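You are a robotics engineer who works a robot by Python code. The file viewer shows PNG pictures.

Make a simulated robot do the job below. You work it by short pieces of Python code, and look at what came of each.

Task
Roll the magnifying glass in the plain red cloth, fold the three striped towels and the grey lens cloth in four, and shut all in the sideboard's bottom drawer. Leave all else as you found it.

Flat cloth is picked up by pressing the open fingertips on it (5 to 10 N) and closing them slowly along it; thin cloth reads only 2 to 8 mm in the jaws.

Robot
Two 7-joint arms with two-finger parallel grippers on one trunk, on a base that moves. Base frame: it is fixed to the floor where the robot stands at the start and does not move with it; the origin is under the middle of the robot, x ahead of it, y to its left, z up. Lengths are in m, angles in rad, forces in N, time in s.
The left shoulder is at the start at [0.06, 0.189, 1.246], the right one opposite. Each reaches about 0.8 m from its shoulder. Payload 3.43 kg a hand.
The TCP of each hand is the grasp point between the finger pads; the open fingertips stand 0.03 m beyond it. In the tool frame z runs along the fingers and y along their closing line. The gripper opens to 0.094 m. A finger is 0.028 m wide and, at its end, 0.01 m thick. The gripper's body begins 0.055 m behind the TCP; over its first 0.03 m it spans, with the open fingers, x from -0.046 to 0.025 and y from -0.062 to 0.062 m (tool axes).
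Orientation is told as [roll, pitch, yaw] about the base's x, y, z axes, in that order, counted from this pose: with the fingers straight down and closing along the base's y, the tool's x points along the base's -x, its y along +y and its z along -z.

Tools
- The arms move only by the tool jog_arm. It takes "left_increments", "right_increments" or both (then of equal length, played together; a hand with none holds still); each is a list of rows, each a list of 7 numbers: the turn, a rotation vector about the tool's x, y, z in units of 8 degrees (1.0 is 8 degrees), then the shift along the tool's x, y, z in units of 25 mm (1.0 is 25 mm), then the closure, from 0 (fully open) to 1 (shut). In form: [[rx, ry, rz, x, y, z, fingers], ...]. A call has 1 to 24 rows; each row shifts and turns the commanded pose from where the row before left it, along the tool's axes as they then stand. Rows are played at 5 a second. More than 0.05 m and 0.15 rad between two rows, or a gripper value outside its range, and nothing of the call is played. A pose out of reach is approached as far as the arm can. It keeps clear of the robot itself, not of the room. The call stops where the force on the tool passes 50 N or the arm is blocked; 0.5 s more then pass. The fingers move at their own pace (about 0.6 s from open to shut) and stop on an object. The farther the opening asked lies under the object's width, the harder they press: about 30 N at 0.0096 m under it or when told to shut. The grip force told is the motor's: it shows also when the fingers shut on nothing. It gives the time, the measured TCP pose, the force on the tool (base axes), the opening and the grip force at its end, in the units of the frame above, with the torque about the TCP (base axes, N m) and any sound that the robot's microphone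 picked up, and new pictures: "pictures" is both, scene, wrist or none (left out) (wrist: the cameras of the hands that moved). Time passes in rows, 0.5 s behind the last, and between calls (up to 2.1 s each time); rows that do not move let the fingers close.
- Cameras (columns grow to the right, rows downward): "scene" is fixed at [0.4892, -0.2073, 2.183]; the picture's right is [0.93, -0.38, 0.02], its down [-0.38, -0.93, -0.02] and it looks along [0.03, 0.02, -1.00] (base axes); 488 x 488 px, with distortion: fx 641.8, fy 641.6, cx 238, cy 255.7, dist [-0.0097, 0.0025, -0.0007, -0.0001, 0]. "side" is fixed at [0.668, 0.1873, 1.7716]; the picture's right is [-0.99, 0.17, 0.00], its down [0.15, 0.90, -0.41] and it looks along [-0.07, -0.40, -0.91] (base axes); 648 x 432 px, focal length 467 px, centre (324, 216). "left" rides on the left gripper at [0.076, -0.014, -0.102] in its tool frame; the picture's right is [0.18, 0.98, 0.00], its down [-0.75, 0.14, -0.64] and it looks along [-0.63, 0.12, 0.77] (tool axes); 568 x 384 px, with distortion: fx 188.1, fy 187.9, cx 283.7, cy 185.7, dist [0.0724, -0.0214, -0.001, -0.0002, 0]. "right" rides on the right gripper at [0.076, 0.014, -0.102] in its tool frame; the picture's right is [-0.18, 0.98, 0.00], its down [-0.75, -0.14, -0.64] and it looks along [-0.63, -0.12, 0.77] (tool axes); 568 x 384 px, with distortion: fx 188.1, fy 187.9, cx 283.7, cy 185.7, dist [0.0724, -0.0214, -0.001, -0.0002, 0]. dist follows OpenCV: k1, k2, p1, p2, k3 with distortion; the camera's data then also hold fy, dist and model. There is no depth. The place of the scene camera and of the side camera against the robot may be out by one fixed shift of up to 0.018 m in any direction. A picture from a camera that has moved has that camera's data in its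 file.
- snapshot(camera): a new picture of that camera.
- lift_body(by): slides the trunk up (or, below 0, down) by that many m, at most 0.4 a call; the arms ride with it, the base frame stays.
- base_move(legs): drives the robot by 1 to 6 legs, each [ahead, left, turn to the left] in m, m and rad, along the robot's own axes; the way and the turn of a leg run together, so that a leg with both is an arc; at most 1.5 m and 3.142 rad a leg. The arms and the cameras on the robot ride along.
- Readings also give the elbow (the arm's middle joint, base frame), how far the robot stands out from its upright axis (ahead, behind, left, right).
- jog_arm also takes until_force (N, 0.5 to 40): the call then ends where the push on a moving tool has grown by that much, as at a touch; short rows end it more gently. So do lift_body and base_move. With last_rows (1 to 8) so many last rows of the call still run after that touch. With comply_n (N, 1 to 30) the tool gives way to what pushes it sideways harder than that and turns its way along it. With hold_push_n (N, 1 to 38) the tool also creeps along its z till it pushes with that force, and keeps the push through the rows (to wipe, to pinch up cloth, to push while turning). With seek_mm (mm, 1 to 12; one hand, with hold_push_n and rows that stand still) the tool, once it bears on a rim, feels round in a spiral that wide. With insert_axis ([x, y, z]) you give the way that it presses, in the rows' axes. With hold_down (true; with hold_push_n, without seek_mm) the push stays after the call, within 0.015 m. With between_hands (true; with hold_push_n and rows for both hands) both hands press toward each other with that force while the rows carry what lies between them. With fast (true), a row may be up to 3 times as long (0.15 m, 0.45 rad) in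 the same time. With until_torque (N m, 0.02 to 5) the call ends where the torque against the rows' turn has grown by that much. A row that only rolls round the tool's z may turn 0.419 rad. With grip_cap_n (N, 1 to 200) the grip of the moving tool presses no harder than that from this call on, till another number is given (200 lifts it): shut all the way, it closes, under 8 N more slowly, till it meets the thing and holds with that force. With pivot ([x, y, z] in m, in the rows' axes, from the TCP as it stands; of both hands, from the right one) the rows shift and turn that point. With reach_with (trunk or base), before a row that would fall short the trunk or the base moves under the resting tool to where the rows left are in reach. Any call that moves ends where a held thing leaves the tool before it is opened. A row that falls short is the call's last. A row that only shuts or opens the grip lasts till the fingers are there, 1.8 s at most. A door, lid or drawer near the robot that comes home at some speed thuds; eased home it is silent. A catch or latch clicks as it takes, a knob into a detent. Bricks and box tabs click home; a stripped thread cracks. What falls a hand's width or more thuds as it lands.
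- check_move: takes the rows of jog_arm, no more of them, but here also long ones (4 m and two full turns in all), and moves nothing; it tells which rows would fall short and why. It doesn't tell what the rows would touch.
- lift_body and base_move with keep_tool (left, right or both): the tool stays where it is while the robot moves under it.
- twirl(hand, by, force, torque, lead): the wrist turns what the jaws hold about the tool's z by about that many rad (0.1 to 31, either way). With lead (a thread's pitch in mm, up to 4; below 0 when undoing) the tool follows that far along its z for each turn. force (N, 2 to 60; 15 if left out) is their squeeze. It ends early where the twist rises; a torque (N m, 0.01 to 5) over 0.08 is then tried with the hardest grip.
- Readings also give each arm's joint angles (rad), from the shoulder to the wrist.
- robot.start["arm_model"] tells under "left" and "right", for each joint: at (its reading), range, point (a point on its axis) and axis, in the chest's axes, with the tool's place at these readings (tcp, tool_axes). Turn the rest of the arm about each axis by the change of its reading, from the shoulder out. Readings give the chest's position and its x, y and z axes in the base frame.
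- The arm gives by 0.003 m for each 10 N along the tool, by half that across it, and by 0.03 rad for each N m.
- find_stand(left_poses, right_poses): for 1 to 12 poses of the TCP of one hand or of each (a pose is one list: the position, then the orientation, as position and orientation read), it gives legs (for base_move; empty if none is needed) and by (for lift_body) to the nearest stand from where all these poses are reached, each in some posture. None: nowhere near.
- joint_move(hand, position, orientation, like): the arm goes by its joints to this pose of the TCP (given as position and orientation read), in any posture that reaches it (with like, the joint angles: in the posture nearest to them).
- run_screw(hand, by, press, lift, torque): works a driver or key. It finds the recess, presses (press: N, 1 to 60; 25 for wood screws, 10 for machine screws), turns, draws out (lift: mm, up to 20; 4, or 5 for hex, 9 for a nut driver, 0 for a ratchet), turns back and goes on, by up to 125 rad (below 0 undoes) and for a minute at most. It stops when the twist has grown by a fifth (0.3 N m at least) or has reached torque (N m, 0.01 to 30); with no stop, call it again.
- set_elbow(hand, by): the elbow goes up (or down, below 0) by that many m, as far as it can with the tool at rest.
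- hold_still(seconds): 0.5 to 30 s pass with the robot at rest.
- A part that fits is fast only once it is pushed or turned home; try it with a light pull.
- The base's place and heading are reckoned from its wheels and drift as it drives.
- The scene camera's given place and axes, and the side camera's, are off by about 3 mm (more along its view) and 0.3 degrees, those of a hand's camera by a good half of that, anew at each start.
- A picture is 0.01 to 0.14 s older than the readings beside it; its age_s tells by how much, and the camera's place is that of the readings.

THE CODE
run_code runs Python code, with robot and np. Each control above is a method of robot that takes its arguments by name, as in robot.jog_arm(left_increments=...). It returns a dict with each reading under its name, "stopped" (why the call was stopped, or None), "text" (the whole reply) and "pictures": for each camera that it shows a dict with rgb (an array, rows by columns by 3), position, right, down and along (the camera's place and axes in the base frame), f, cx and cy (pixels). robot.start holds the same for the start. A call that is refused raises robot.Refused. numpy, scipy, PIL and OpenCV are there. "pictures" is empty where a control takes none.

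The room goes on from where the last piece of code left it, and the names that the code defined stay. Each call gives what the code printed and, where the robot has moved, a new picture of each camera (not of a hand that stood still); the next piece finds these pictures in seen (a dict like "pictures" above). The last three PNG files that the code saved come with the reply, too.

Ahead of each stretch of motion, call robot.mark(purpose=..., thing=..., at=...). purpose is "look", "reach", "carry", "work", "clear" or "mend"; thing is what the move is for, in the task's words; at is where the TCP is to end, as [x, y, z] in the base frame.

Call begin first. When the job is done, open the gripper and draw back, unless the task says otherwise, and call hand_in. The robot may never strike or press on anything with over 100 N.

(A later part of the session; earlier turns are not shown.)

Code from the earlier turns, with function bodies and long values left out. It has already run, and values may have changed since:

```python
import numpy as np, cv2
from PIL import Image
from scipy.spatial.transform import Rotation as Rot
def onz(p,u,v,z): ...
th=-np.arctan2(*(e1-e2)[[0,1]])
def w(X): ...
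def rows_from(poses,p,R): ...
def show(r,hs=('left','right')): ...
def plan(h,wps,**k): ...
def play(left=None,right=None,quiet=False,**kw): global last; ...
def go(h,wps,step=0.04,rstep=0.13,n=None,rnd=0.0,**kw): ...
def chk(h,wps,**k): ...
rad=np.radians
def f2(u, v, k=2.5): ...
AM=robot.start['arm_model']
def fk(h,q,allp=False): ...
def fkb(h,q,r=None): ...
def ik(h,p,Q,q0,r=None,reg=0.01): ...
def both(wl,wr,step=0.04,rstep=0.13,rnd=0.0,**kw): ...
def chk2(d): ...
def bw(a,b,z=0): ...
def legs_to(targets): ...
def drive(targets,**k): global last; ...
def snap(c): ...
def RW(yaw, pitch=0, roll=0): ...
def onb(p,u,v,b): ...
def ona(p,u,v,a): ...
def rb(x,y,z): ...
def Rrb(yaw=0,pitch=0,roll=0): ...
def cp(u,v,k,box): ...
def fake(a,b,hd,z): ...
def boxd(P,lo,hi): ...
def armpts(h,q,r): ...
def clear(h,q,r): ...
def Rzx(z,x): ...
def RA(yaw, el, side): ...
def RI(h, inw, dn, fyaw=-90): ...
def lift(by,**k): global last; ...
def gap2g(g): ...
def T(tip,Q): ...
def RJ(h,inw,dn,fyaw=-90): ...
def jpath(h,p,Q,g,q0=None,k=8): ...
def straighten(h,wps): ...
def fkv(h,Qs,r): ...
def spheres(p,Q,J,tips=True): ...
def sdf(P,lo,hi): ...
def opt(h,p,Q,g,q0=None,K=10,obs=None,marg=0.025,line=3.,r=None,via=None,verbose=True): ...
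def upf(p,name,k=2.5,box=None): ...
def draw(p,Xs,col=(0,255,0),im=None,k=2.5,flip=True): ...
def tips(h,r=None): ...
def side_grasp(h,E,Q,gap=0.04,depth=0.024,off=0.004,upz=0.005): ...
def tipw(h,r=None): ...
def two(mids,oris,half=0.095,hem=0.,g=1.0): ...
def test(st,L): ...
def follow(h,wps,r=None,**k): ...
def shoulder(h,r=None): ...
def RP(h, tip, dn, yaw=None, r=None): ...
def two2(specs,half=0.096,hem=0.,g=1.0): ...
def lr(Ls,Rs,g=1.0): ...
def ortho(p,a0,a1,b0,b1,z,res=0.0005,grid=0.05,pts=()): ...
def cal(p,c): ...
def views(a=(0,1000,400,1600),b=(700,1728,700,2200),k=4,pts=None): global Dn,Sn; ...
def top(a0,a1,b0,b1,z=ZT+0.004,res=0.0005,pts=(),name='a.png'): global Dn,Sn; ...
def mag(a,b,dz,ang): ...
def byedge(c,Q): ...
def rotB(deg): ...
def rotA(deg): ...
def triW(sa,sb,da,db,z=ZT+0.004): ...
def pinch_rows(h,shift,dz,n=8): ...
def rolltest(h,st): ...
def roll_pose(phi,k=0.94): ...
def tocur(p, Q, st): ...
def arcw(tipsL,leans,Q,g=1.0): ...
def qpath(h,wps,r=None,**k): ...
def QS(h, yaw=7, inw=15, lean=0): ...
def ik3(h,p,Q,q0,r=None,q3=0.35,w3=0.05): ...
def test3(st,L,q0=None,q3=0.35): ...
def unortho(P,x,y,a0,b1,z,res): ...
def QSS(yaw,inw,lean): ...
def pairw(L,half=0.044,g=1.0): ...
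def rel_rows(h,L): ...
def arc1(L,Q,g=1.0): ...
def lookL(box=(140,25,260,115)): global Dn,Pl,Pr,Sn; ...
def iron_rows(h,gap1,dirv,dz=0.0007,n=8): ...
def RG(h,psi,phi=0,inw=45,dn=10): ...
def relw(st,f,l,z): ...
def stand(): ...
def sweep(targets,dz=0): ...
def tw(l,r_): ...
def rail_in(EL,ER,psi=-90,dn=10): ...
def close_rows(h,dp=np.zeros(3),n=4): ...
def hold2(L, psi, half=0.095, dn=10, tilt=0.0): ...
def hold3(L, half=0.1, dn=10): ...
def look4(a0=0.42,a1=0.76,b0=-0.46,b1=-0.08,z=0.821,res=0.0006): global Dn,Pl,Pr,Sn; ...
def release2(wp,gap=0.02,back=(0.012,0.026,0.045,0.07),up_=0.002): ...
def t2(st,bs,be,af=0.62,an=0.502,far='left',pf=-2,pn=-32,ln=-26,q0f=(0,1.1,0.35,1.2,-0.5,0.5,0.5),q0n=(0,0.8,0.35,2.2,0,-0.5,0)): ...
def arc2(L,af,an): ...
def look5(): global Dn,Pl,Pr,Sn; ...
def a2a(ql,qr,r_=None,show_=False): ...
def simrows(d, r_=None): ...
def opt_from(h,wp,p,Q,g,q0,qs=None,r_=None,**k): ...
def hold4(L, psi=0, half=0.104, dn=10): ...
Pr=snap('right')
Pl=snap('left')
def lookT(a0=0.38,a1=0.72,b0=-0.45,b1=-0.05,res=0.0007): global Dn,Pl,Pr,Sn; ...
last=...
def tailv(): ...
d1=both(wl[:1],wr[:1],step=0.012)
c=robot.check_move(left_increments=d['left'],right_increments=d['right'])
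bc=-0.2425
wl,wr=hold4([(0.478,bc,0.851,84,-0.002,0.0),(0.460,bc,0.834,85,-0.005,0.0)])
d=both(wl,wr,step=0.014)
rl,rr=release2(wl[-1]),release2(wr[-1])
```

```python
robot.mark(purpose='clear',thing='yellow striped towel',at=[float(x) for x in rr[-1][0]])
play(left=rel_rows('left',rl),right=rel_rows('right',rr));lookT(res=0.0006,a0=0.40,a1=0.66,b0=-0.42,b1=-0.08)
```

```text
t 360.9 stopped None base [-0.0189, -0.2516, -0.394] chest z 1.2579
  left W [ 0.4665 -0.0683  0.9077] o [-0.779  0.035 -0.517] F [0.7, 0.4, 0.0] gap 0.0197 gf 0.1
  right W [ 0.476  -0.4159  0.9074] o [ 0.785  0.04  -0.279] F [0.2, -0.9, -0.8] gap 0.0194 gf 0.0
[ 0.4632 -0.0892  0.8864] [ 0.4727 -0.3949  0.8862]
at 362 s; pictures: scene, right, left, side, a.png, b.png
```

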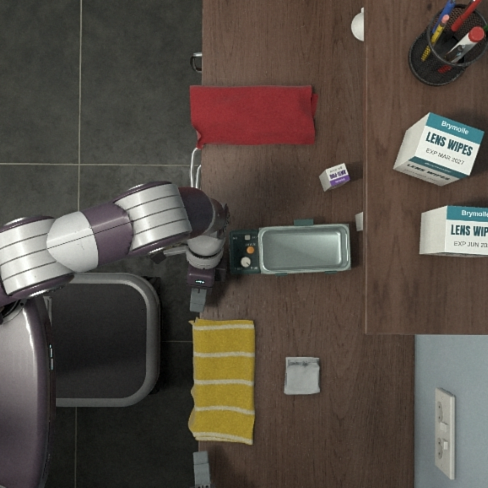

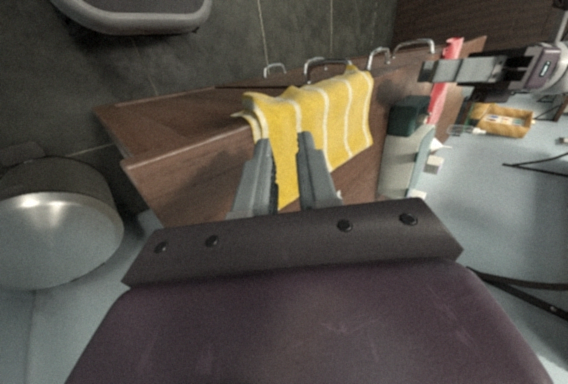

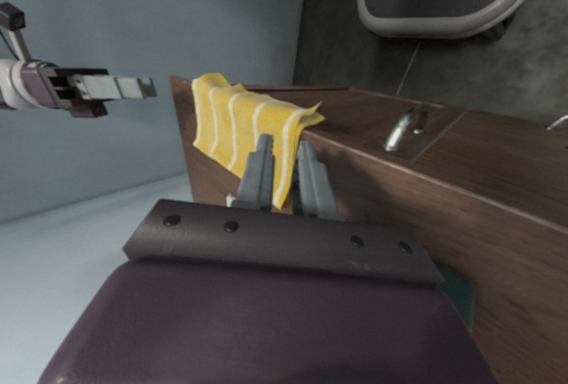

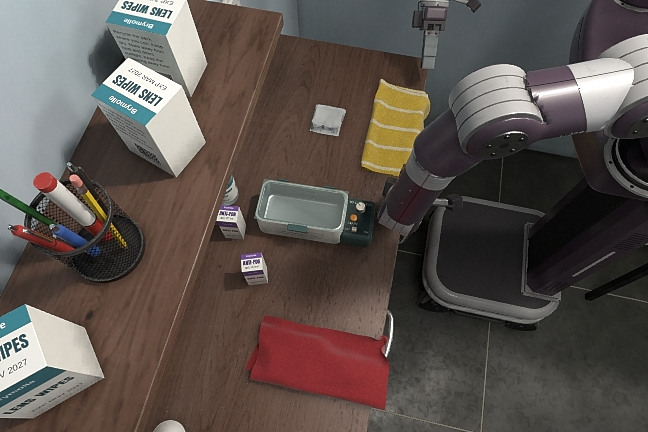

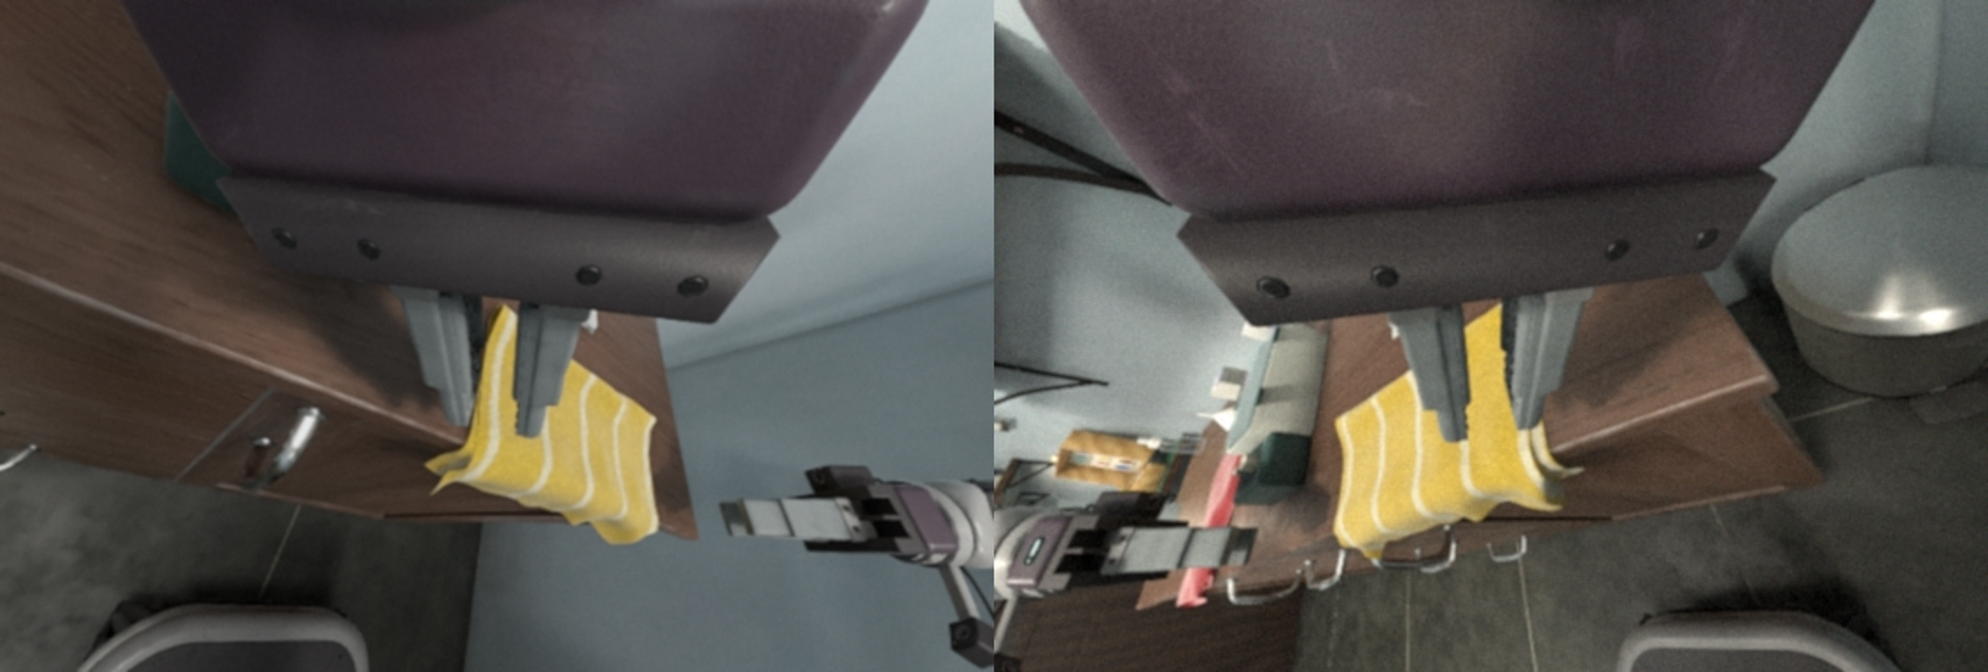

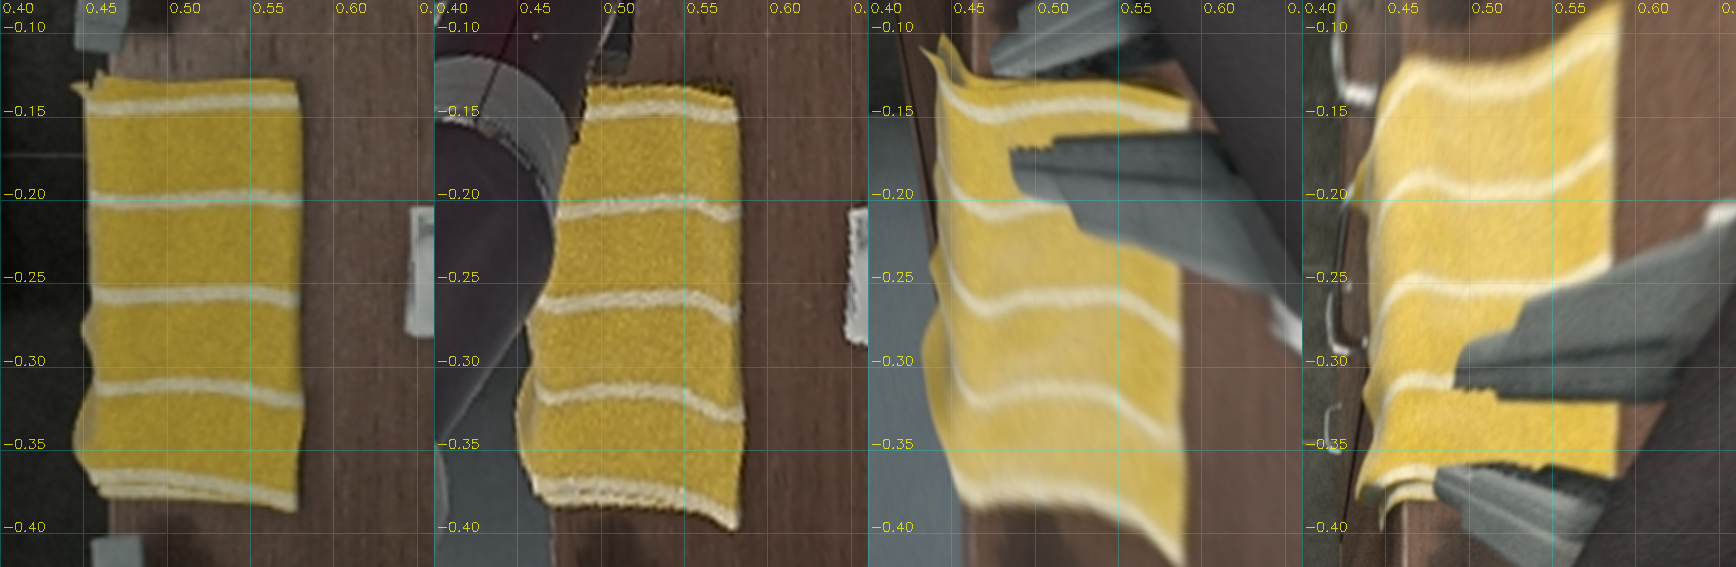

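```python
def zoom(P,box,k=8,flip=False):
    x0,y0,x1,y1=box;im=Image.fromarray(P['rgb'][y0:y1,x0:x1]).resize(((x1-x0)*k,(y1-y0)*k),Image.BICUBIC);a=np.array(im)
    for x in range((x0//10+1)*10,x1,10):
        cv2.line(a,(int((x-x0+.5)*k),0),(int((x-x0+.5)*k),8),(0,255,255),1);cv2.putText(a,str(x),(int((x-x0+.5)*k)-12,22),0,0.4,(0,255,255),1)
    for y in range((y0//10+1)*10,y1,10):
        cv2.line(a,(0,int((y-y0+.5)*k)),(8,int((y-y0+.5)*k)),(0,255,255),1);cv2.putText(a,str(y),(10,int((y-y0+.5)*k)+4),0,0.4,(0,255,255),1)
    return a
Image.fromarray(np.hstack([zoom(Pr,(215,70,315,160)),zoom(Pl,(170,55,270,145))])).save('a.png')
print(w(Pr['position']),w(Pl['position']))
```

```text
[ 0.4104 -0.4869  0.9913] [0.4011 0.001  0.9932]
at 362 s; pictures: a.png
```

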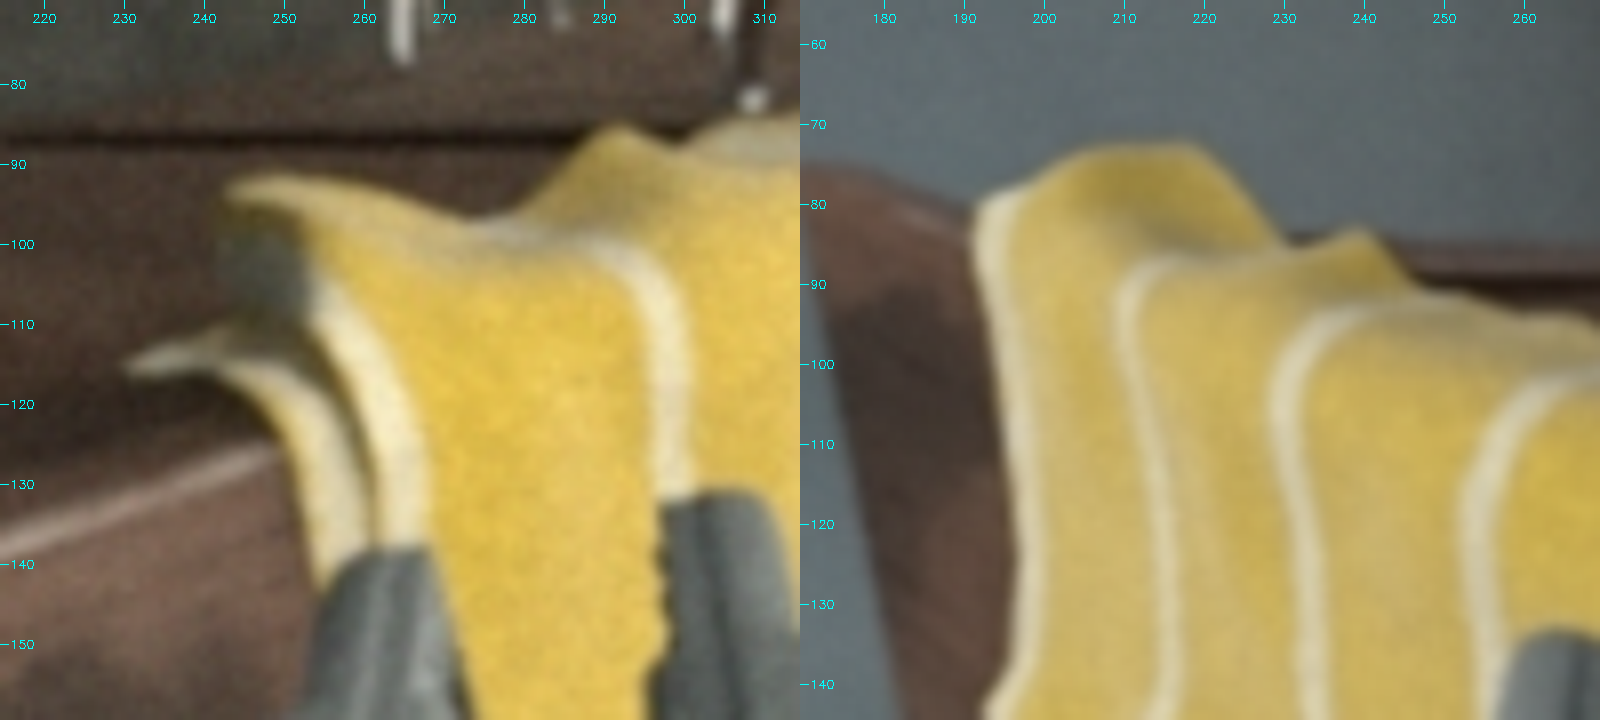

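```python
print('lower corner',w(onb(Pr,230,115,-0.379)).round(4), 'edge pts',[w(onb(Pr,u,v,-0.379)).round(4) for u,v in((242,116),(249,123),(253,138))])
print('upper',[w(onb(Pr,u,v,-0.368)).round(4) for u,v in((243,93),(242,103),(250,110),(258,117),(262,130))])
print('top edge',[w(onz(Pr,u,v,0.817)).round(4) for u,v in((248,126),(216,137))])
Image.fromarray(np.hstack([zoom(Pr,(80,70,260,200),k=5),zoom(Pl,(290,80,470,210),k=5)])).save('a.png')
```

```text
lower corner [ 0.4549 -0.379   0.7815] edge pts [array([ 0.4537, -0.379 ,  0.8069]), array([ 0.4597, -0.379 ,  0.8173]), array([ 0.4755, -0.379 ,  0.8184])]
upper [array([ 0.4342, -0.368 ,  0.8014]), array([ 0.444 , -0.368 ,  0.7949]), array([ 0.4503, -0.368 ,  0.8075]), array([ 0.4564, -0.368 ,  0.8196]), array([ 0.4696, -0.368 ,  0.8222])]
top edge [array([ 0.4623, -0.3808,  0.817 ]), array([ 0.4621, -0.4174,  0.817 ])]
at 362 s; pictures: a.png
```

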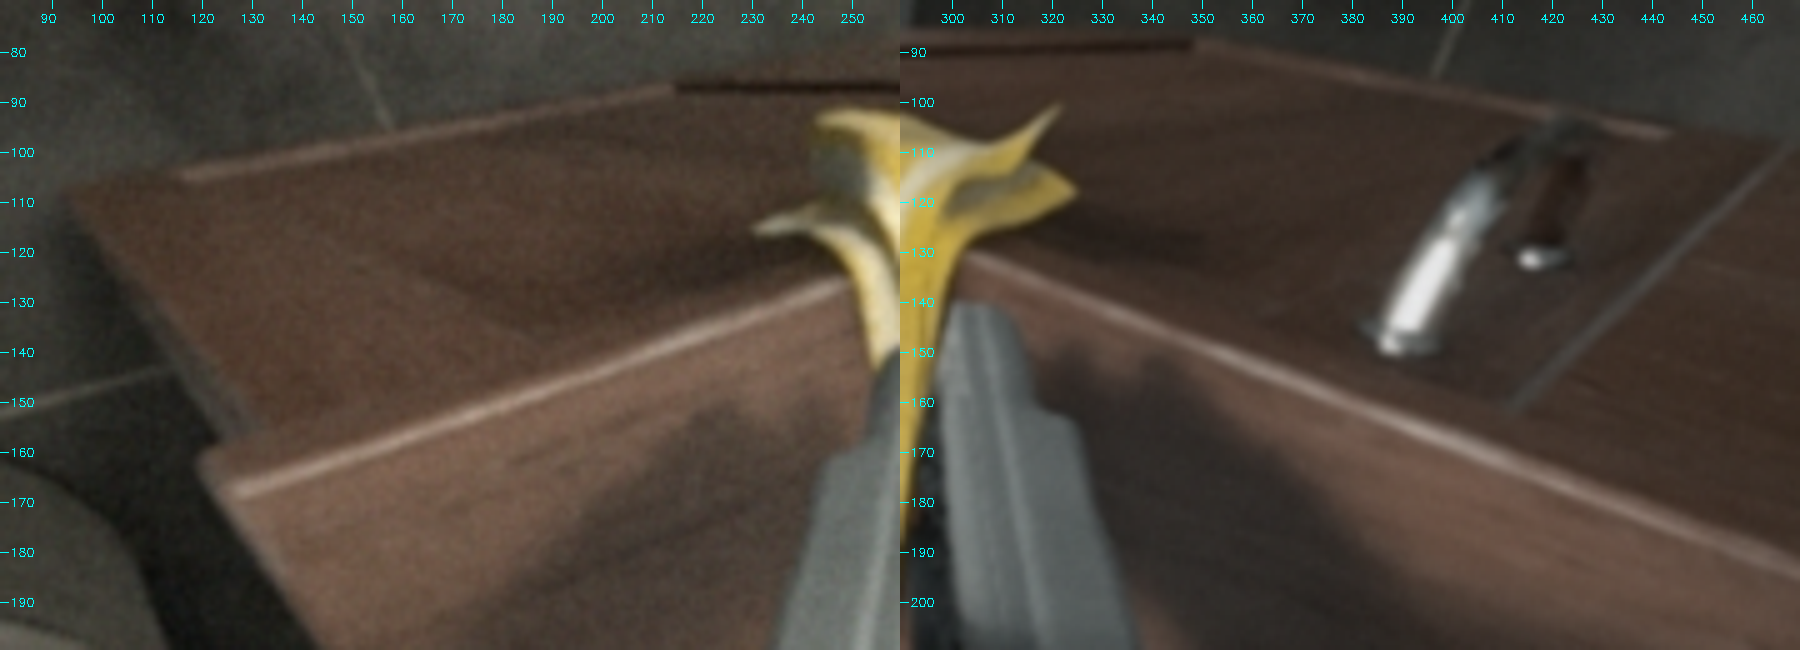

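```python
print('lip corner top',w(onz(Pr,125,168,0.817)).round(4),'bottom',w(ona(Pr,119,161,0.4615)).round(4))
print('door corner (floor-side)',[w(onz(Pr,116,106,z)).round(3) for z in(0.05,0.1)],[w(onz(Pl,444,96,z)).round(3) for z in(0.05,0.1)])
print(AM['right']['range'])
```

```text
lip corner top [ 0.4623 -0.4887  0.817 ] bottom [ 0.4615 -0.4895  0.7978]
door corner (floor-side) [array([ 0.482, -0.415,  0.05 ]), array([ 0.478, -0.419,  0.1  ])] [array([ 0.452, -0.1  ,  0.05 ]), array([ 0.449, -0.095,  0.1  ])]
[[-2.25147, 2.25147], [-0.31416, 2.70526], [-0.45379, 1.65806], [0.03491, 2.56563], [-2.86234, 2.86234], [-2.00713, 0.95993], [-3.00197, 3.00197]]
at 362 s; pictures: none, as the robot has not moved
```

```python
def QN(roll,pitch=0,yaw=0):
    # fingers along +a (pitch below level, yaw to the left), camera up at roll 0, at the right at roll -90, at the left at +90
    return RW(yaw,pitch-90)@Rot.from_euler('z',-rad(roll)).as_matrix()
print(w(QN(-90)[:,0]).round(2),w(QN(0)[:,0]).round(2),w(QN(0,15)[:,2]).round(2))
def fold2_path(bs,be,af=0.578,an=0.457,an1=0.457,ln=-24,n=9,pn=5,yn=(0,0),pf=-2,H=0.085,yf=0):
    sg=np.sign(be-bs);F=[];N=[]
    for t in np.linspace(0,1,n):
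        u=(1-np.cos(np.pi*t))/2;s_=np.sin(np.pi*t)
        Qf=rotA(sg*ln*t)@RW(yf,pf);F.append((T((af,bs-sg*0.012+(be-bs+sg*0.02)*u,0.824+0.02*t+H*s_),Qf),Qf,1.0))
        Qn=QN(sg*(-90+180*t),pn,yn[0]+(yn[1]-yn[0])*t);N.append((T((an+(an1-an)*t,bs+(be-bs)*u,0.821+0.014*t+H*s_),Qn),Qn,1.0))
    return F,N
def evalst(st,F,N,far='left',q0f=(0,1.1,0.35,1.2,-0.5,0.5,0.5),q0n=(0,0.5,0.35,2.0,0,-1.0,0),pr=False,q3=0.35):
    r_=fake(*st);near='right' if far=='left' else 'left';q={far:np.array(q0f,float),near:np.array(q0n,float)};out=[];cl={};err=0;Qs=[]
    for f_,n_ in zip(F,N):
        for h,x in((far,f_),(near,n_)):
            q[h],e1_,e2_=ik3(h,x[0],x[1],q[h],r_,q3);err=max(err,e1_,e2_/10)
            for k,v in clear(h,q[h],r_).items():cl[h[0]+k]=min(cl.get(h[0]+k,9),v)
        D=a2a(q['left'],q['right'],r_);out.append(D.min());Qs.append(np.r_[q[far],q[near]])
        if pr:print(q[far].round(2),q[near].round(2),round(D.min(),3))
    Qs=np.array(Qs)
    print(np.round(st,3),'err',round(err,3),'gap',np.round(min(out),3),'step',np.abs(np.diff(Qs,axis=0)).max().round(2),'min|q6|',np.abs(Qs[:,[5,12]]).min(0).round(2),'elb',Qs[:,3].min().round(2),Qs[:,10].max().round(2),{k:v for k,v in cl.items() if v<0.03});return Qs
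F,N=fold2_path(-0.362,-0.147)
st0=stand();print(st0)
evalst(st0,F,N,pr=True);
for st in[(0.08,-0.24,0,1.2),(0.08,-0.15,-15,1.25),(0.08,-0.1,-25,1.25),(0.05,-0.2,-10,1.2),(0.12,-0.05,-35,1.25)]: evalst(st,F,N)
```

```text
[-0.  1. -0.] [-0.  0. -1.] [ 0.97  0.   -0.26]
(np.float64(0.08003120562988522), np.float64(-0.23927970270256319), np.float64(0.21480640370660545), 1.2579)
[-0.65  1.52  0.34  0.33 -0.03  0.92  0.66] [-0.66  1.86  0.47  1.46  0.74 -1.99  1.99] -0.022
[-0.62  1.3   0.35  0.69  0.03  0.75  0.59] [-0.72  1.72  0.55  1.56  0.81 -1.99  1.66] 0.002
[-0.56  1.13  0.35  0.95  0.12  0.63  0.46] [-0.85  1.71  0.35  1.8   0.94 -1.94  1.35] 0.027
[-0.47  1.01  0.35  1.16  0.25  0.53  0.26] [-1.    1.61  0.35  1.84  1.05 -1.83  0.95] 0.036
[-0.36  0.94  0.35  1.3   0.41  0.47 -0.01] [-1.12  1.53  0.35  1.8   1.13 -1.72  0.48] 0.018
[-0.23  0.93  0.35  1.39  0.59  0.45 -0.3 ] [-1.19  1.5   0.35  1.68  1.19 -1.63 -0.03] 0.003
[-0.12  0.97  0.35  1.4   0.75  0.46 -0.56] [-1.24  1.53  0.35  1.52  1.24 -1.57 -0.54] 0.003
[-0.04  1.05  0.35  1.37  0.86  0.49 -0.75] [-1.27  1.61  0.35  1.33  1.26 -1.53 -1.03] 0.017
[ 0.01  1.15  0.35  1.29  0.95  0.52 -0.88] [-1.28  1.72  0.35  1.15  1.28 -1.51 -1.49] 0.041
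[ 0.08  -0.239  0.215  1.258] err 0.0 gap -0.022 step 0.51 min|q6| [0.45 1.51] elb 0.33 1.84 {'lcleaner': 0.016}
[ 0.08 -0.24  0.    1.2 ] err 0.0 gap -0.03 step 0.52 min|q6| [0.52 1.53] elb 0.64 2.06 {'lcleaner': 0.016}
[  0.08  -0.15 -15.     1.25] err 0.0 gap 0.026 step 0.5 min|q6| [0.34 1.64] elb 0.4 1.81 {'lcleaner': 0.016}
[  0.08  -0.1  -25.     1.25] err 0.0 gap 0.05 step 0.52 min|q6| [0.29 1.73] elb 0.45 1.82 {'lcleaner': 0.016}
[  0.05  -0.2  -10.     1.2 ] err 0.0 gap -0.004 step 0.46 min|q6| [0.51 1.57] elb 0.54 2.0 {'lcleaner': 0.016}
[  0.12  -0.05 -35.     1.25] err 0.0 gap 0.067 step 0.86 min|q6| [0.19 1.78] elb 0.51 1.72 {'lcleaner': 0.016}
at 362 s; pictures: none, as the robot has not moved
```

```python
import itertools,io,contextlib
def evq(st,F,N,far,q0n):
    b=io.StringIO()
    with contextlib.redirect_stdout(b): Qs=evalst(st,F,N,far=far,q0n=q0n)
    return Qs,b.getvalue().strip()
F,N=fold2_path(-0.362,-0.147,pn=10,n=7)
for st in itertools.product((0.03,0.08),(-0.18,-0.1),(-15,-28),(1.12,1.2)):
    Qs,tx=evq(st,F,N,'left',(-0.5,1.5,0.35,1.6,0.7,-1.7,1.9));print(tx,'q6n',Qs[:,12].min().round(2))
print()
for st in itertools.product((0.03,0.08),(-0.31,-0.24),(0,15,28),(1.2,)):
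    Qs,tx=evq(st,F,N,'right',(-1.0,1.5,0.35,1.6,1.1,-1.5,-1.5));print(tx,'q6n',Qs[:,12].min().round(2))
```

```text
[  0.03  -0.18 -15.     1.12] err 0.002 gap -0.013 step 0.56 min|q6| [0.61 1.5 ] elb 0.88 2.25 {'lcleaner': 0.016} q6n -1.98
[  0.03  -0.18 -15.     1.2 ] err 0.001 gap 0.002 step 0.58 min|q6| [0.52 1.49] elb 0.68 2.01 {'lcleaner': 0.016} q6n -1.95
[  0.03  -0.18 -28.     1.12] err 0.0 gap -0.025 step 0.55 min|q6| [0.56 1.44] elb 0.96 2.12 {'lcleaner': 0.016} q6n -1.81
[  0.03  -0.18 -28.     1.2 ] err 0.0 gap -0.014 step 0.57 min|q6| [0.43 1.43] elb 0.83 1.9 {'lcleaner': 0.016} q6n -1.79
[  0.03  -0.1  -15.     1.12] err 0.017 gap 0.019 step 0.52 min|q6| [0.58 1.69] elb 0.77 2.31 {'lcleaner': 0.016} q6n -1.95
[  0.03  -0.1  -15.     1.2 ] err 0.02 gap 0.03 step 0.54 min|q6| [0.5  1.68] elb 0.54 2.07 {'lcleaner': 0.016} q6n -1.98
[  0.03  -0.1  -28.     1.12] err 0.004 gap 0.02 step 0.52 min|q6| [0.51 1.61] elb 0.93 2.17 {'lcleaner': 0.016} q6n -1.76
[  0.03  -0.1  -28.     1.2 ] err 0.004 gap 0.037 step 0.54 min|q6| [0.42 1.6 ] elb 0.6 1.96 {'lcleaner': 0.016} q6n -1.8
[  0.08  -0.18 -15.     1.12] err 0.0 gap -0.042 step 0.58 min|q6| [0.51 1.54] elb 0.9 2.33 {'lcleaner': 0.016} q6n -1.99
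[  0.08  -0.18 -15.     1.2 ] err 0.0 gap -0.028 step 0.6 min|q6| [0.4  1.53] elb 0.76 2.09 {'lcleaner': 0.016} q6n -1.99
[  0.08  -0.18 -28.     1.12] err 0.0 gap -0.051 step 0.56 min|q6| [0.46 1.52] elb 1.22 2.27 {'lcleaner': 0.016} q6n -1.99
[  0.08  -0.18 -28.     1.2 ] err 0.0 gap -0.042 step 0.58 min|q6| [0.32 1.51] elb 1.11 2.03 {'lcleaner': 0.016} q6n -1.98
[  0.08  -0.1  -15.     1.12] err 0.007 gap 0.002 step 0.53 min|q6| [0.47 1.75] elb 0.9 2.35 {'lcleaner': 0.016} q6n -1.99
[  0.08  -0.1  -15.     1.2 ] err 0.007 gap 0.026 step 0.55 min|q6| [0.39 1.73] elb 0.62 2.1 {'lcleaner': 0.016} q6n -1.99
[  0.08  -0.1  -28.     1.12] err 0.0 gap -0.007 step 0.52 min|q6| [0.43 1.71] elb 0.77 2.32 {'lcleaner': 0.016} q6n -1.97
[  0.08  -0.1  -28.     1.2 ] err 0.0 gap 0.014 step 0.6 min|q6| [0.33 1.7 ] elb 0.61 2.09 {'lcleaner': 0.016} q6n -1.99

[ 0.03 -0.31  0.    1.2 ] err 0.037 gap -0.061 step 0.61 min|q6| [0.62 1.5 ] elb 0.8 2.08 {} q6n -1.99
[ 0.03 -0.31 15.    1.2 ] err 0.023 gap -0.031 step 0.59 min|q6| [0.42 1.45] elb 0.98 2.0 {} q6n -1.93
[ 0.03 -0.31 28.    1.2 ] err 0.013 gap -0.025 step 0.58 min|q6| [0.28 1.38] elb 1.13 1.89 {} q6n -1.78
[ 0.03 -0.24  0.    1.2 ] err 0.023 gap -0.068 step 0.65 min|q6| [0.57 1.39] elb 0.93 2.02 {} q6n -1.9
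[ 0.03 -0.24 15.    1.2 ] err 0.011 gap -0.038 step 0.63 min|q6| [0.38 1.32] elb 1.09 1.89 {'rcleaner': 0.029} q6n -1.79
[ 0.03 -0.24 28.    1.2 ] err 0.003 gap -0.049 step 0.62 min|q6| [0.26 1.26] elb 1.08 1.79 {'rcleaner': 0.019} q6n -1.68
[ 0.08 -0.31  0.    1.2 ] err 0.027 gap -0.04 step 0.65 min|q6| [0.43 1.5 ] elb 0.94 2.15 {} q6n -1.99
[ 0.08 -0.31 15.    1.2 ] err 0.015 gap -0.038 step 0.61 min|q6| [0.25 1.49] elb 1.11 2.11 {} q6n -1.99
[ 0.08 -0.31 28.    1.2 ] err 0.007 gap -0.05 step 0.59 min|q6| [0.11 1.46] elb 1.25 2.02 {'rcleaner': 0.025} q6n -1.95
[ 0.08 -0.24  0.    1.2 ] err 0.014 gap -0.054 step 0.69 min|q6| [0.38 1.41] elb 1.08 2.09 {} q6n -1.9
[ 0.08 -0.24 15.    1.2 ] err 0.005 gap -0.059 step 0.66 min|q6| [0.21 1.37] elb 1.21 2.0 {'rcleaner': 0.022} q6n -1.87
[ 0.08 -0.24 28.    1.2 ] err 0.0 gap -0.068 step 0.63 min|q6| [0.09 1.34] elb 1.1 1.91 {'rcleaner': 0.016} q6n -1.81
at 362 s; pictures: none, as the robot has not moved
```

```python
for pf,pn in((-2,10),(-14,10),(-14,18)):
    F,N=fold2_path(-0.362,-0.147,pn=pn,pf=pf,n=7)
    print('pf',pf,'pn',pn)
    for st in[(0.05,-0.1,-25,1.258),(0.07,-0.08,-30,1.258),(0.05,-0.12,-20,1.258),(0.07,-0.1,-25,1.30),(0.05,-0.05,-30,1.22)]:
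        Qs,tx=evq(st,F,N,'left',(-0.5,1.5,0.35,1.6,0.7,-1.7,1.9));print(tx,'q6n',Qs[:,12].min().round(2))
```

```text
pf -2 pn 10
[  0.05   -0.1   -25.      1.258] err 0.007 gap 0.055 step 0.55 min|q6| [0.35 1.61] elb 0.46 1.84 {'lcleaner': 0.016} q6n -1.89
[  0.07   -0.08  -30.      1.258] err 0.001 gap 0.058 step 0.69 min|q6| [0.28 1.66] elb 0.52 1.85 {'lcleaner': 0.016} q6n -1.91
[  0.05   -0.12  -20.      1.258] err 0.008 gap 0.046 step 0.57 min|q6| [0.38 1.59] elb 0.4 1.87 {'lcleaner': 0.016} q6n -1.96
[  0.07  -0.1  -25.     1.3 ] err 0.008 gap 0.068 step 0.71 min|q6| [0.27 1.59] elb 0.38 1.72 {'lcleaner': 0.016} q6n -1.92
[  0.05  -0.05 -30.     1.22] err 0.011 gap 0.076 step 0.56 min|q6| [0.35 1.66] elb 0.58 1.94 {'lcleaner': 0.016} q6n -1.86
pf -14 pn 10
[  0.05   -0.1   -25.      1.258] err 0.0 gap 0.042 step 2.19 min|q6| [0.09 1.61] elb 0.27 1.84 {'lcleaner': 0.018} q6n -1.89
[  0.07   -0.08  -30.      1.258] err 0.0 gap 0.047 step 0.54 min|q6| [0.02 1.66] elb 0.52 1.85 {'lcleaner': 0.018} q6n -1.91
[  0.05   -0.12  -20.      1.258] err 0.0 gap 0.022 step 1.9 min|q6| [0.11 1.59] elb 0.22 1.87 {'lcleaner': 0.018} q6n -1.96
[  0.07  -0.1  -25.     1.3 ] err 0.0 gap 0.043 step 0.68 min|q6| [0.02 1.59] elb 0.12 1.72 {'lcleaner': 0.018} q6n -1.92
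[  0.05  -0.05 -30.     1.22] err 0.0 gap 0.059 step 1.82 min|q6| [0.09 1.66] elb 0.33 1.94 {'lcleaner': 0.018} q6n -1.86
pf -14 pn 18
[  0.05   -0.1   -25.      1.258] err 0.0 gap 0.031 step 2.19 min|q6| [0.09 1.49] elb 0.27 1.93 {'lcleaner': 0.018} q6n -1.74
[  0.07   -0.08  -30.      1.258] err 0.0 gap 0.038 step 0.53 min|q6| [0.02 1.54] elb 0.52 1.95 {'lcleaner': 0.018} q6n -1.76
[  0.05   -0.12  -20.      1.258] err 0.0 gap 0.011 step 1.9 min|q6| [0.11 1.47] elb 0.22 1.96 {'lcleaner': 0.018} q6n -1.81
[  0.07  -0.1  -25.     1.3 ] err 0.0 gap 0.029 step 0.68 min|q6| [0.02 1.48] elb 0.12 1.83 {'lcleaner': 0.018} q6n -1.79
[  0.05  -0.05 -30.     1.22] err 0.0 gap 0.053 step 1.82 min|q6| [0.09 1.52] elb 0.33 2.02 {'lcleaner': 0.018} q6n -1.68
at 362 s; pictures: none, as the robot has not moved
```

```python
F,N=fold2_path(-0.362,-0.147,pn=10,pf=-3,n=7)
for st in[(0.085,-0.09,-29,1.258),(0.08,-0.1,-27,1.258)]:
    Qs,tx=evq(st,F,N,'left',(-0.5,1.5,0.35,1.6,0.7,-1.7,1.9));print(tx,'q6n',Qs[:,12].min().round(2));print(Qs[[0,3,6]].round(2))
sweep([(0.085,-0.09,th+rad(-29))])
print(last['left_joint angles'],last['right_joint angles'])
st=(0.085,-0.09,-29,1.258)
test3(st,[('right',(0.42,-0.362,0.812),QN(-90,10)),('right',(0.457,-0.362,0.812),QN(-90,10))],q0=(-0.5,1.5,0.35,1.6,0.7,-1.7,1.9))
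test3(st,[('right',(0.42,-0.362,0.812),QN(-90,10)),('right',(0.457,-0.362,0.812),QN(-90,10))],q0=(0,1.0,0.35,1.6,-2,1,0))
test3(st,[('left',(0.56,-0.254,0.85),RW(0,-3))],q0=(0,1.1,0.35,1.2,0.3,0.5,0.))
```

```text
[  0.085  -0.09  -29.      1.258] err 0.0 gap 0.044 step 0.87 min|q6| [0.23 1.68] elb 0.34 1.89 {'lcleaner': 0.016} q6n -1.97
[[-0.39  1.52  0.34  0.34 -0.05  0.91  0.93 -0.09  1.74  0.35  1.47 -0.42
  -1.78  1.4 ]
 [-0.14  0.87  0.35  1.5   0.5   0.28  0.18 -0.66  1.48  0.35  1.89  0.17
  -1.97  0.09]
 [ 0.24  1.06  0.35  1.68  1.85  0.4  -1.56 -1.15  1.67  0.35  1.47  0.64
  -1.68 -1.36]]
[  0.08   -0.1   -27.      1.258] err 0.0 gap 0.04 step 0.8 min|q6| [0.25 1.65] elb 0.29 1.89 {'lcleaner': 0.016} q6n -1.98
[[-0.4   1.54  0.34  0.29 -0.05  0.94  0.9  -0.11  1.75  0.35  1.49 -0.37
  -1.81  1.41]
 [-0.15  0.88  0.35  1.48  0.48  0.3   0.18 -0.69  1.48  0.35  1.89  0.23
  -1.96  0.13]
 [ 0.23  1.07  0.35  1.64  1.76  0.4  -1.49 -1.16  1.67  0.35  1.45  0.68
  -1.65 -1.36]]
{'lsb': 0.092, 'lcleaner': 0.027, 'lpanel': 0.042, 'rsb': 0.098, 'base-sb': 0.086}
[0.339, 1.035, 0.452, 1.527, -2.168, -0.846, 1.77] [0.36, 1.044, 0.466, 1.454, -2.222, -0.885, 1.826]
(0.085, -0.09, -29, 1.258)
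   right [ 0.42  -0.362  0.812] [-0.    1.81  0.35  1.5  -0.52 -1.85  1.32] 0.0 0.0 {}
   right [ 0.457 -0.362  0.812] [-0.09  1.77  0.35  1.43 -0.42 -1.77  1.41] 0.0 0.0 {}
(0.085, -0.09, -29, 1.258)
   right [ 0.42  -0.362  0.812] [-0.48  1.29  1.64  0.05 -2.84  0.94 -1.72] 0.068 0.42 {'sb': 0.047}
   right [ 0.457 -0.362  0.812] [-0.48  1.25  1.64  0.05 -2.84  0.94 -1.72] 0.047 0.38 {'sb': 0.039}
(0.085, -0.09, -29, 1.258)
   left [ 0.56  -0.254  0.85 ] [-0.25  1.08  0.35  1.31 -0.1   0.36  0.85] 0.0 0.0 {}
at 362 s; pictures: none, as the robot has not moved
```

```python
robot.mark(purpose='reach',thing='yellow striped towel',at=[float(x) for x in bw(0.56,-0.254,0.855)])
drive([(0.09,-0.097,th+rad(-29))])
lookT(a0=0.40,a1=0.74,b0=-0.5,b1=-0.02,res=0.0008)
```

```text
[[-0.026   0.1418 -0.5099]]
t 363.3 stopped None base [0.0534, -0.1231, -0.916] chest z 1.2581
  left W [ 0.512  -0.1364  0.9069] o [-0.78   0.037 -1.037] F [1.0, 0.1, 0.8] gap 0.0197 gf 0.2
  right W [ 0.3476 -0.4427  0.9072] o [ 0.784  0.04  -0.798] F [-0.4, -0.8, -0.4] gap 0.0194 gf 0.0
base W [ 0.0969 -0.0928] -0.5182509210009516
[ 0.4988 -0.1529  0.8856] [ 0.3551 -0.4229  0.886 ]
at 363 s; pictures: scene, right, left, side, a.png, b.png
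```

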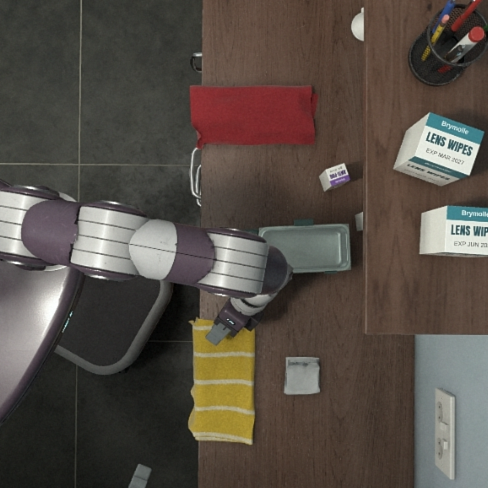

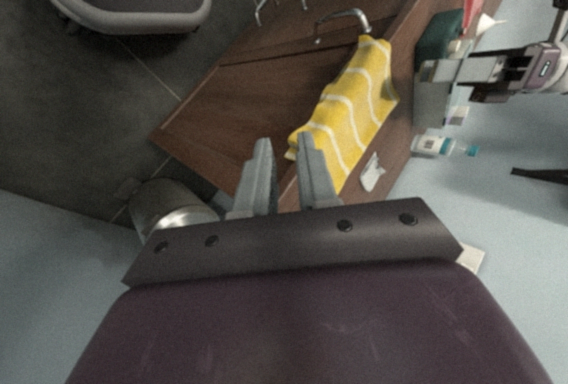

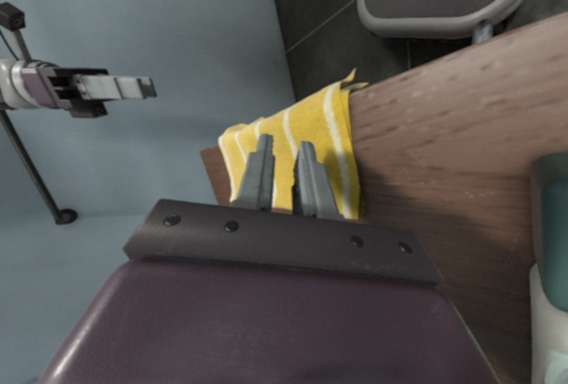

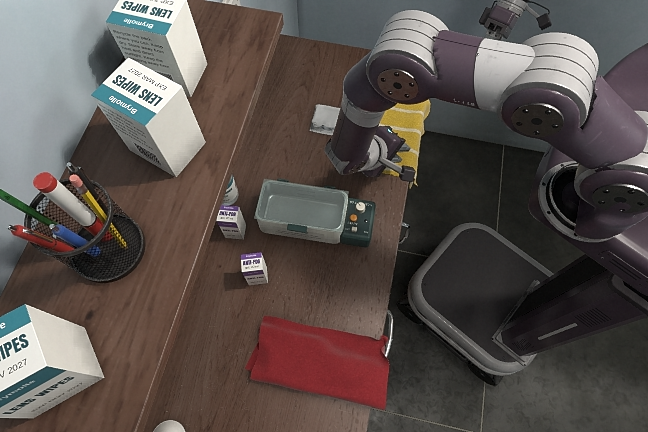

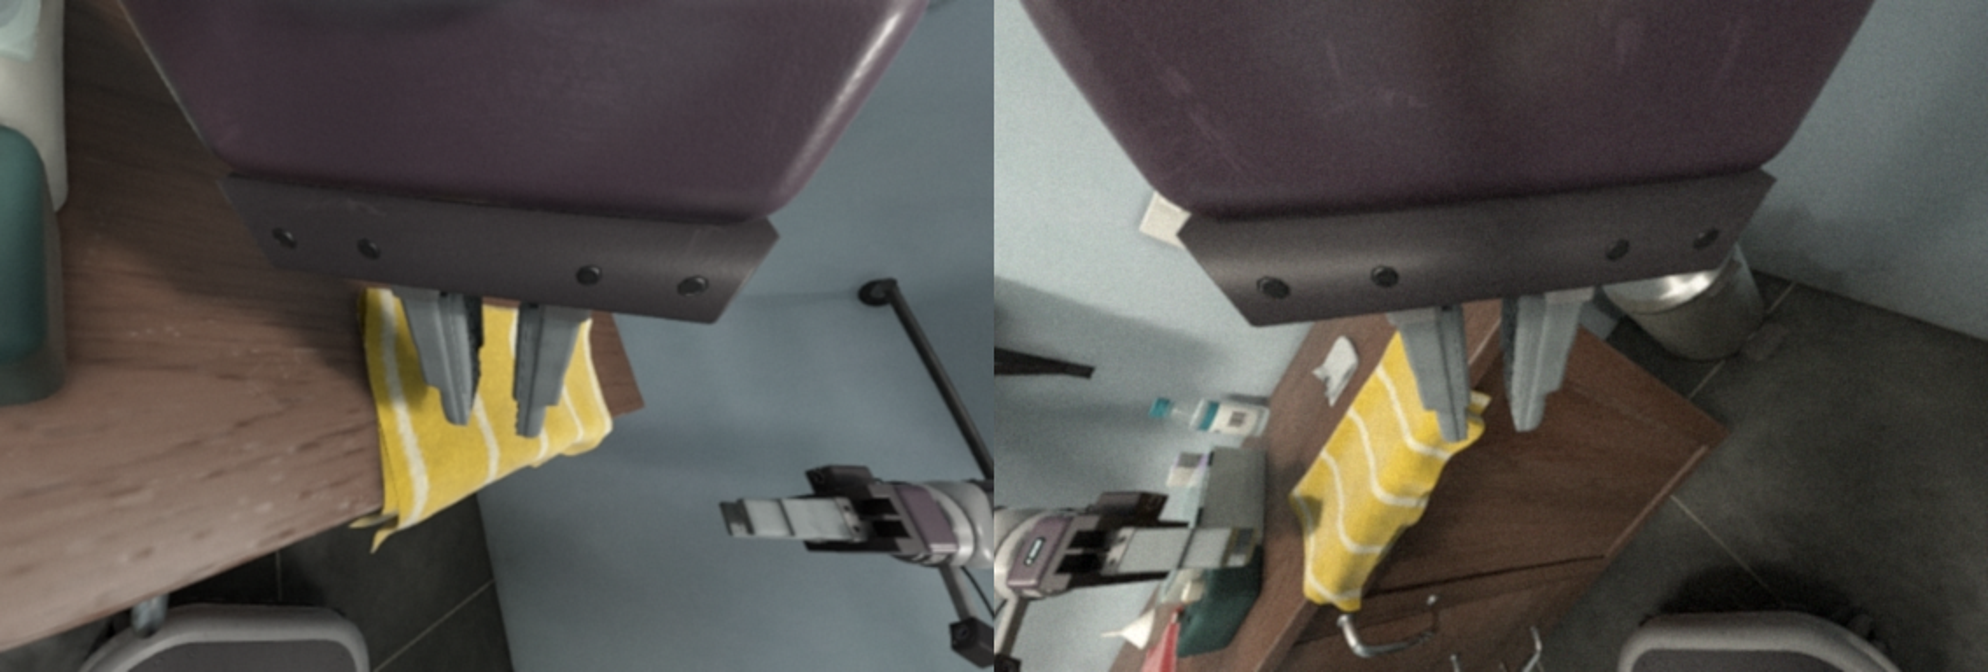

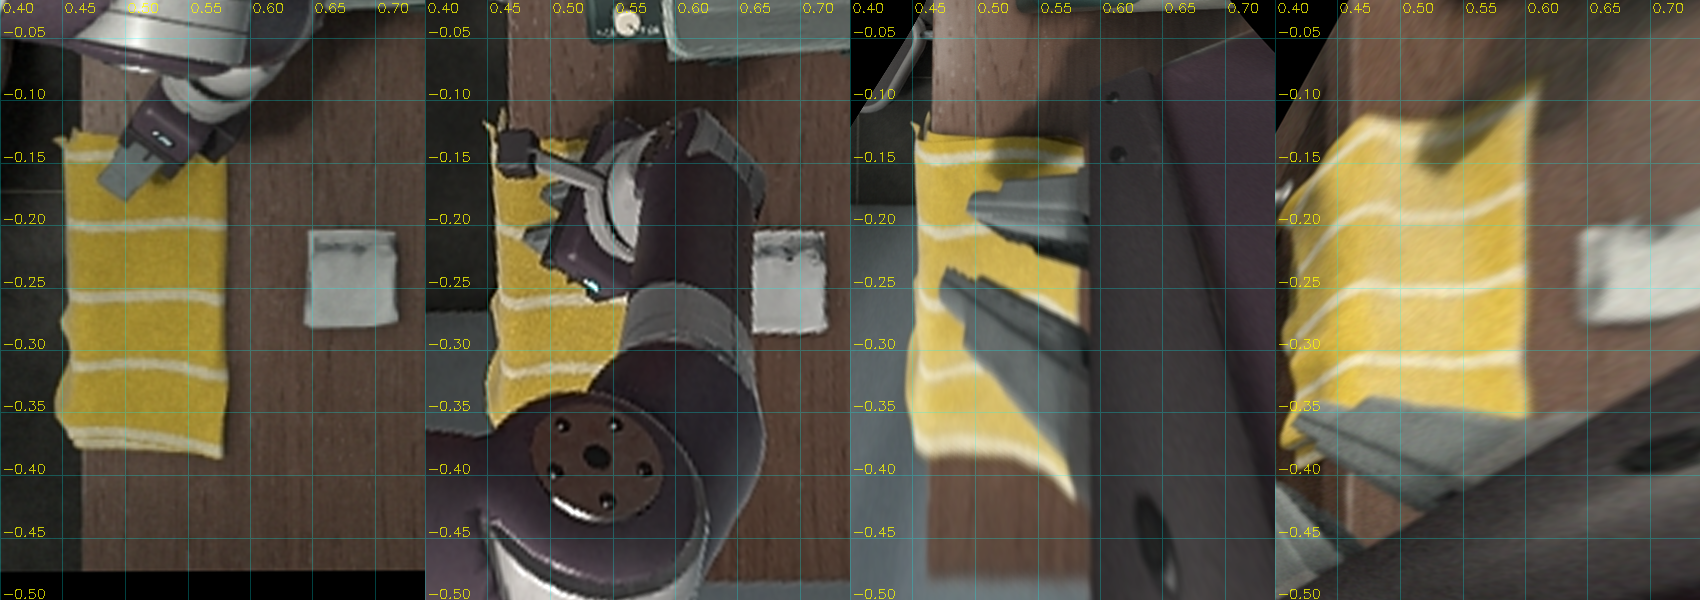

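```python
QF3=RW(0,-3);QNs=QN(-90,10)
Ll=opt('left',T((0.558,-0.253,0.853),QF3),QF3,1.0,q0=np.array((-0.25,1.08,0.35,1.31,-0.1,0.36,0.85)),K=14)
Lr=opt('right',T((0.415,-0.358,0.812),QNs),QNs,gap2g(0.07),q0=np.array((0,1.81,0.35,1.5,-0.52,-1.85,1.32)),K=14)
d=both(Ll,Lr,step=0.04,rstep=0.135);print(len(d['left']));simrows(d)
print(np.array([w(x[0]+0.03*x[1][:,2]) for x in Ll]).round(3)[::2]);print(np.array([w(x[0]+0.03*x[1][:,2]) for x in Lr]).round(3)[::2])
c=robot.check_move(left_increments=d['left'][:24],right_increments=d['right'][:24]);print(c['text'][:500])
```

```text
left end [-0.25  1.13  0.19  1.49 -0.14  0.29  0.9 ] err 0.0 off line 0.008 clear {'sb': 0.026, 'cleaner': 0.035, 'panel': 0.051}
right end [-0.01  1.64  0.74  1.24 -0.52 -1.81  1.34] err 0.0 off line 0.01 clear {'sb': 0.041}
10
arm gaps [0.228 0.228 0.228 0.228 0.228 0.228 0.226 0.224 0.215 0.188] 
hand gaps [0.333 0.317 0.3   0.281 0.262 0.243 0.225 0.197 0.175 0.168] 
 {'lcleaner': 0.047} [-0.25  1.23 -0.01  1.62 -0.14  0.28  0.91] [-0.01  1.6   0.83  1.16 -0.52 -1.79  1.35]
[[ 0.504 -0.165  0.881]
 [ 0.515 -0.182  0.872]
 [ 0.526 -0.195  0.866]
 [ 0.537 -0.208  0.86 ]
 [ 0.547 -0.219  0.855]
 [ 0.556 -0.23   0.853]
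 [ 0.56  -0.243  0.852]]
[[ 0.361 -0.416  0.88 ]
 [ 0.373 -0.405  0.87 ]
 [ 0.385 -0.394  0.859]
 [ 0.397 -0.383  0.848]
 [ 0.407 -0.374  0.836]
 [ 0.414 -0.367  0.824]
 [ 0.417 -0.361  0.815]]
every row is in reach
at 363 s; pictures: scene, side
```

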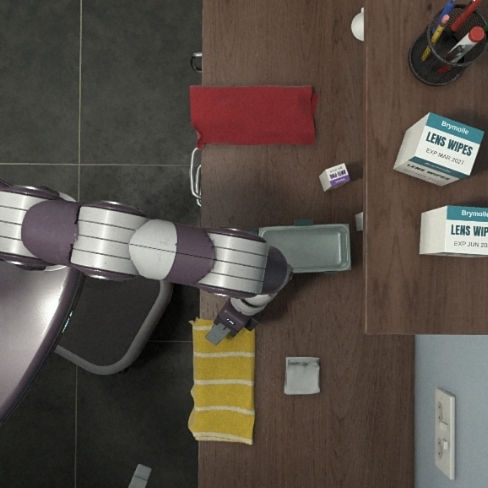

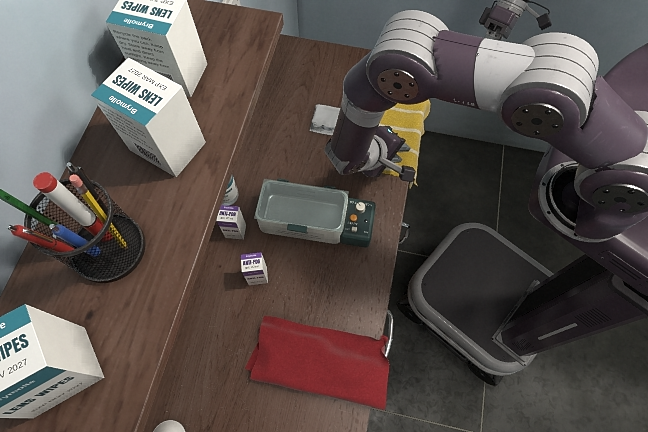

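```python
d=dict(left=rel_rows('left',Ll),right=rel_rows('right',Lr))
play(**d);print(last['left_joint angles'],last['right_joint angles']);lookT(a0=0.40,a1=0.66,b0=-0.42,b1=-0.08,res=0.0006)
```

```text
t 367.4 stopped None base [0.0535, -0.1231, -0.916] chest z 1.2549
  left W [ 0.5554 -0.2547  0.8834] o [ 0.003 -0.051 -0.396] F [0.4, 0.4, 0.6] gap 0.0 gf 22.5
  right W [ 0.3846 -0.3597  0.8167] o [ 1.4    0.003 -1.969] F [-0.4, -2.9, 0.3] gap 0.0701 gf 0.1
[-0.253, 1.265, -0.122, 1.695, -0.145, 0.269, 0.911] [-0.007, 1.581, 0.848, 1.166, -0.518, -1.799, 1.351]
[ 0.5569 -0.2546  0.8534] [ 0.4141 -0.3597  0.8116]
at 367 s; pictures: scene, right, left, side, a.png, b.png
```

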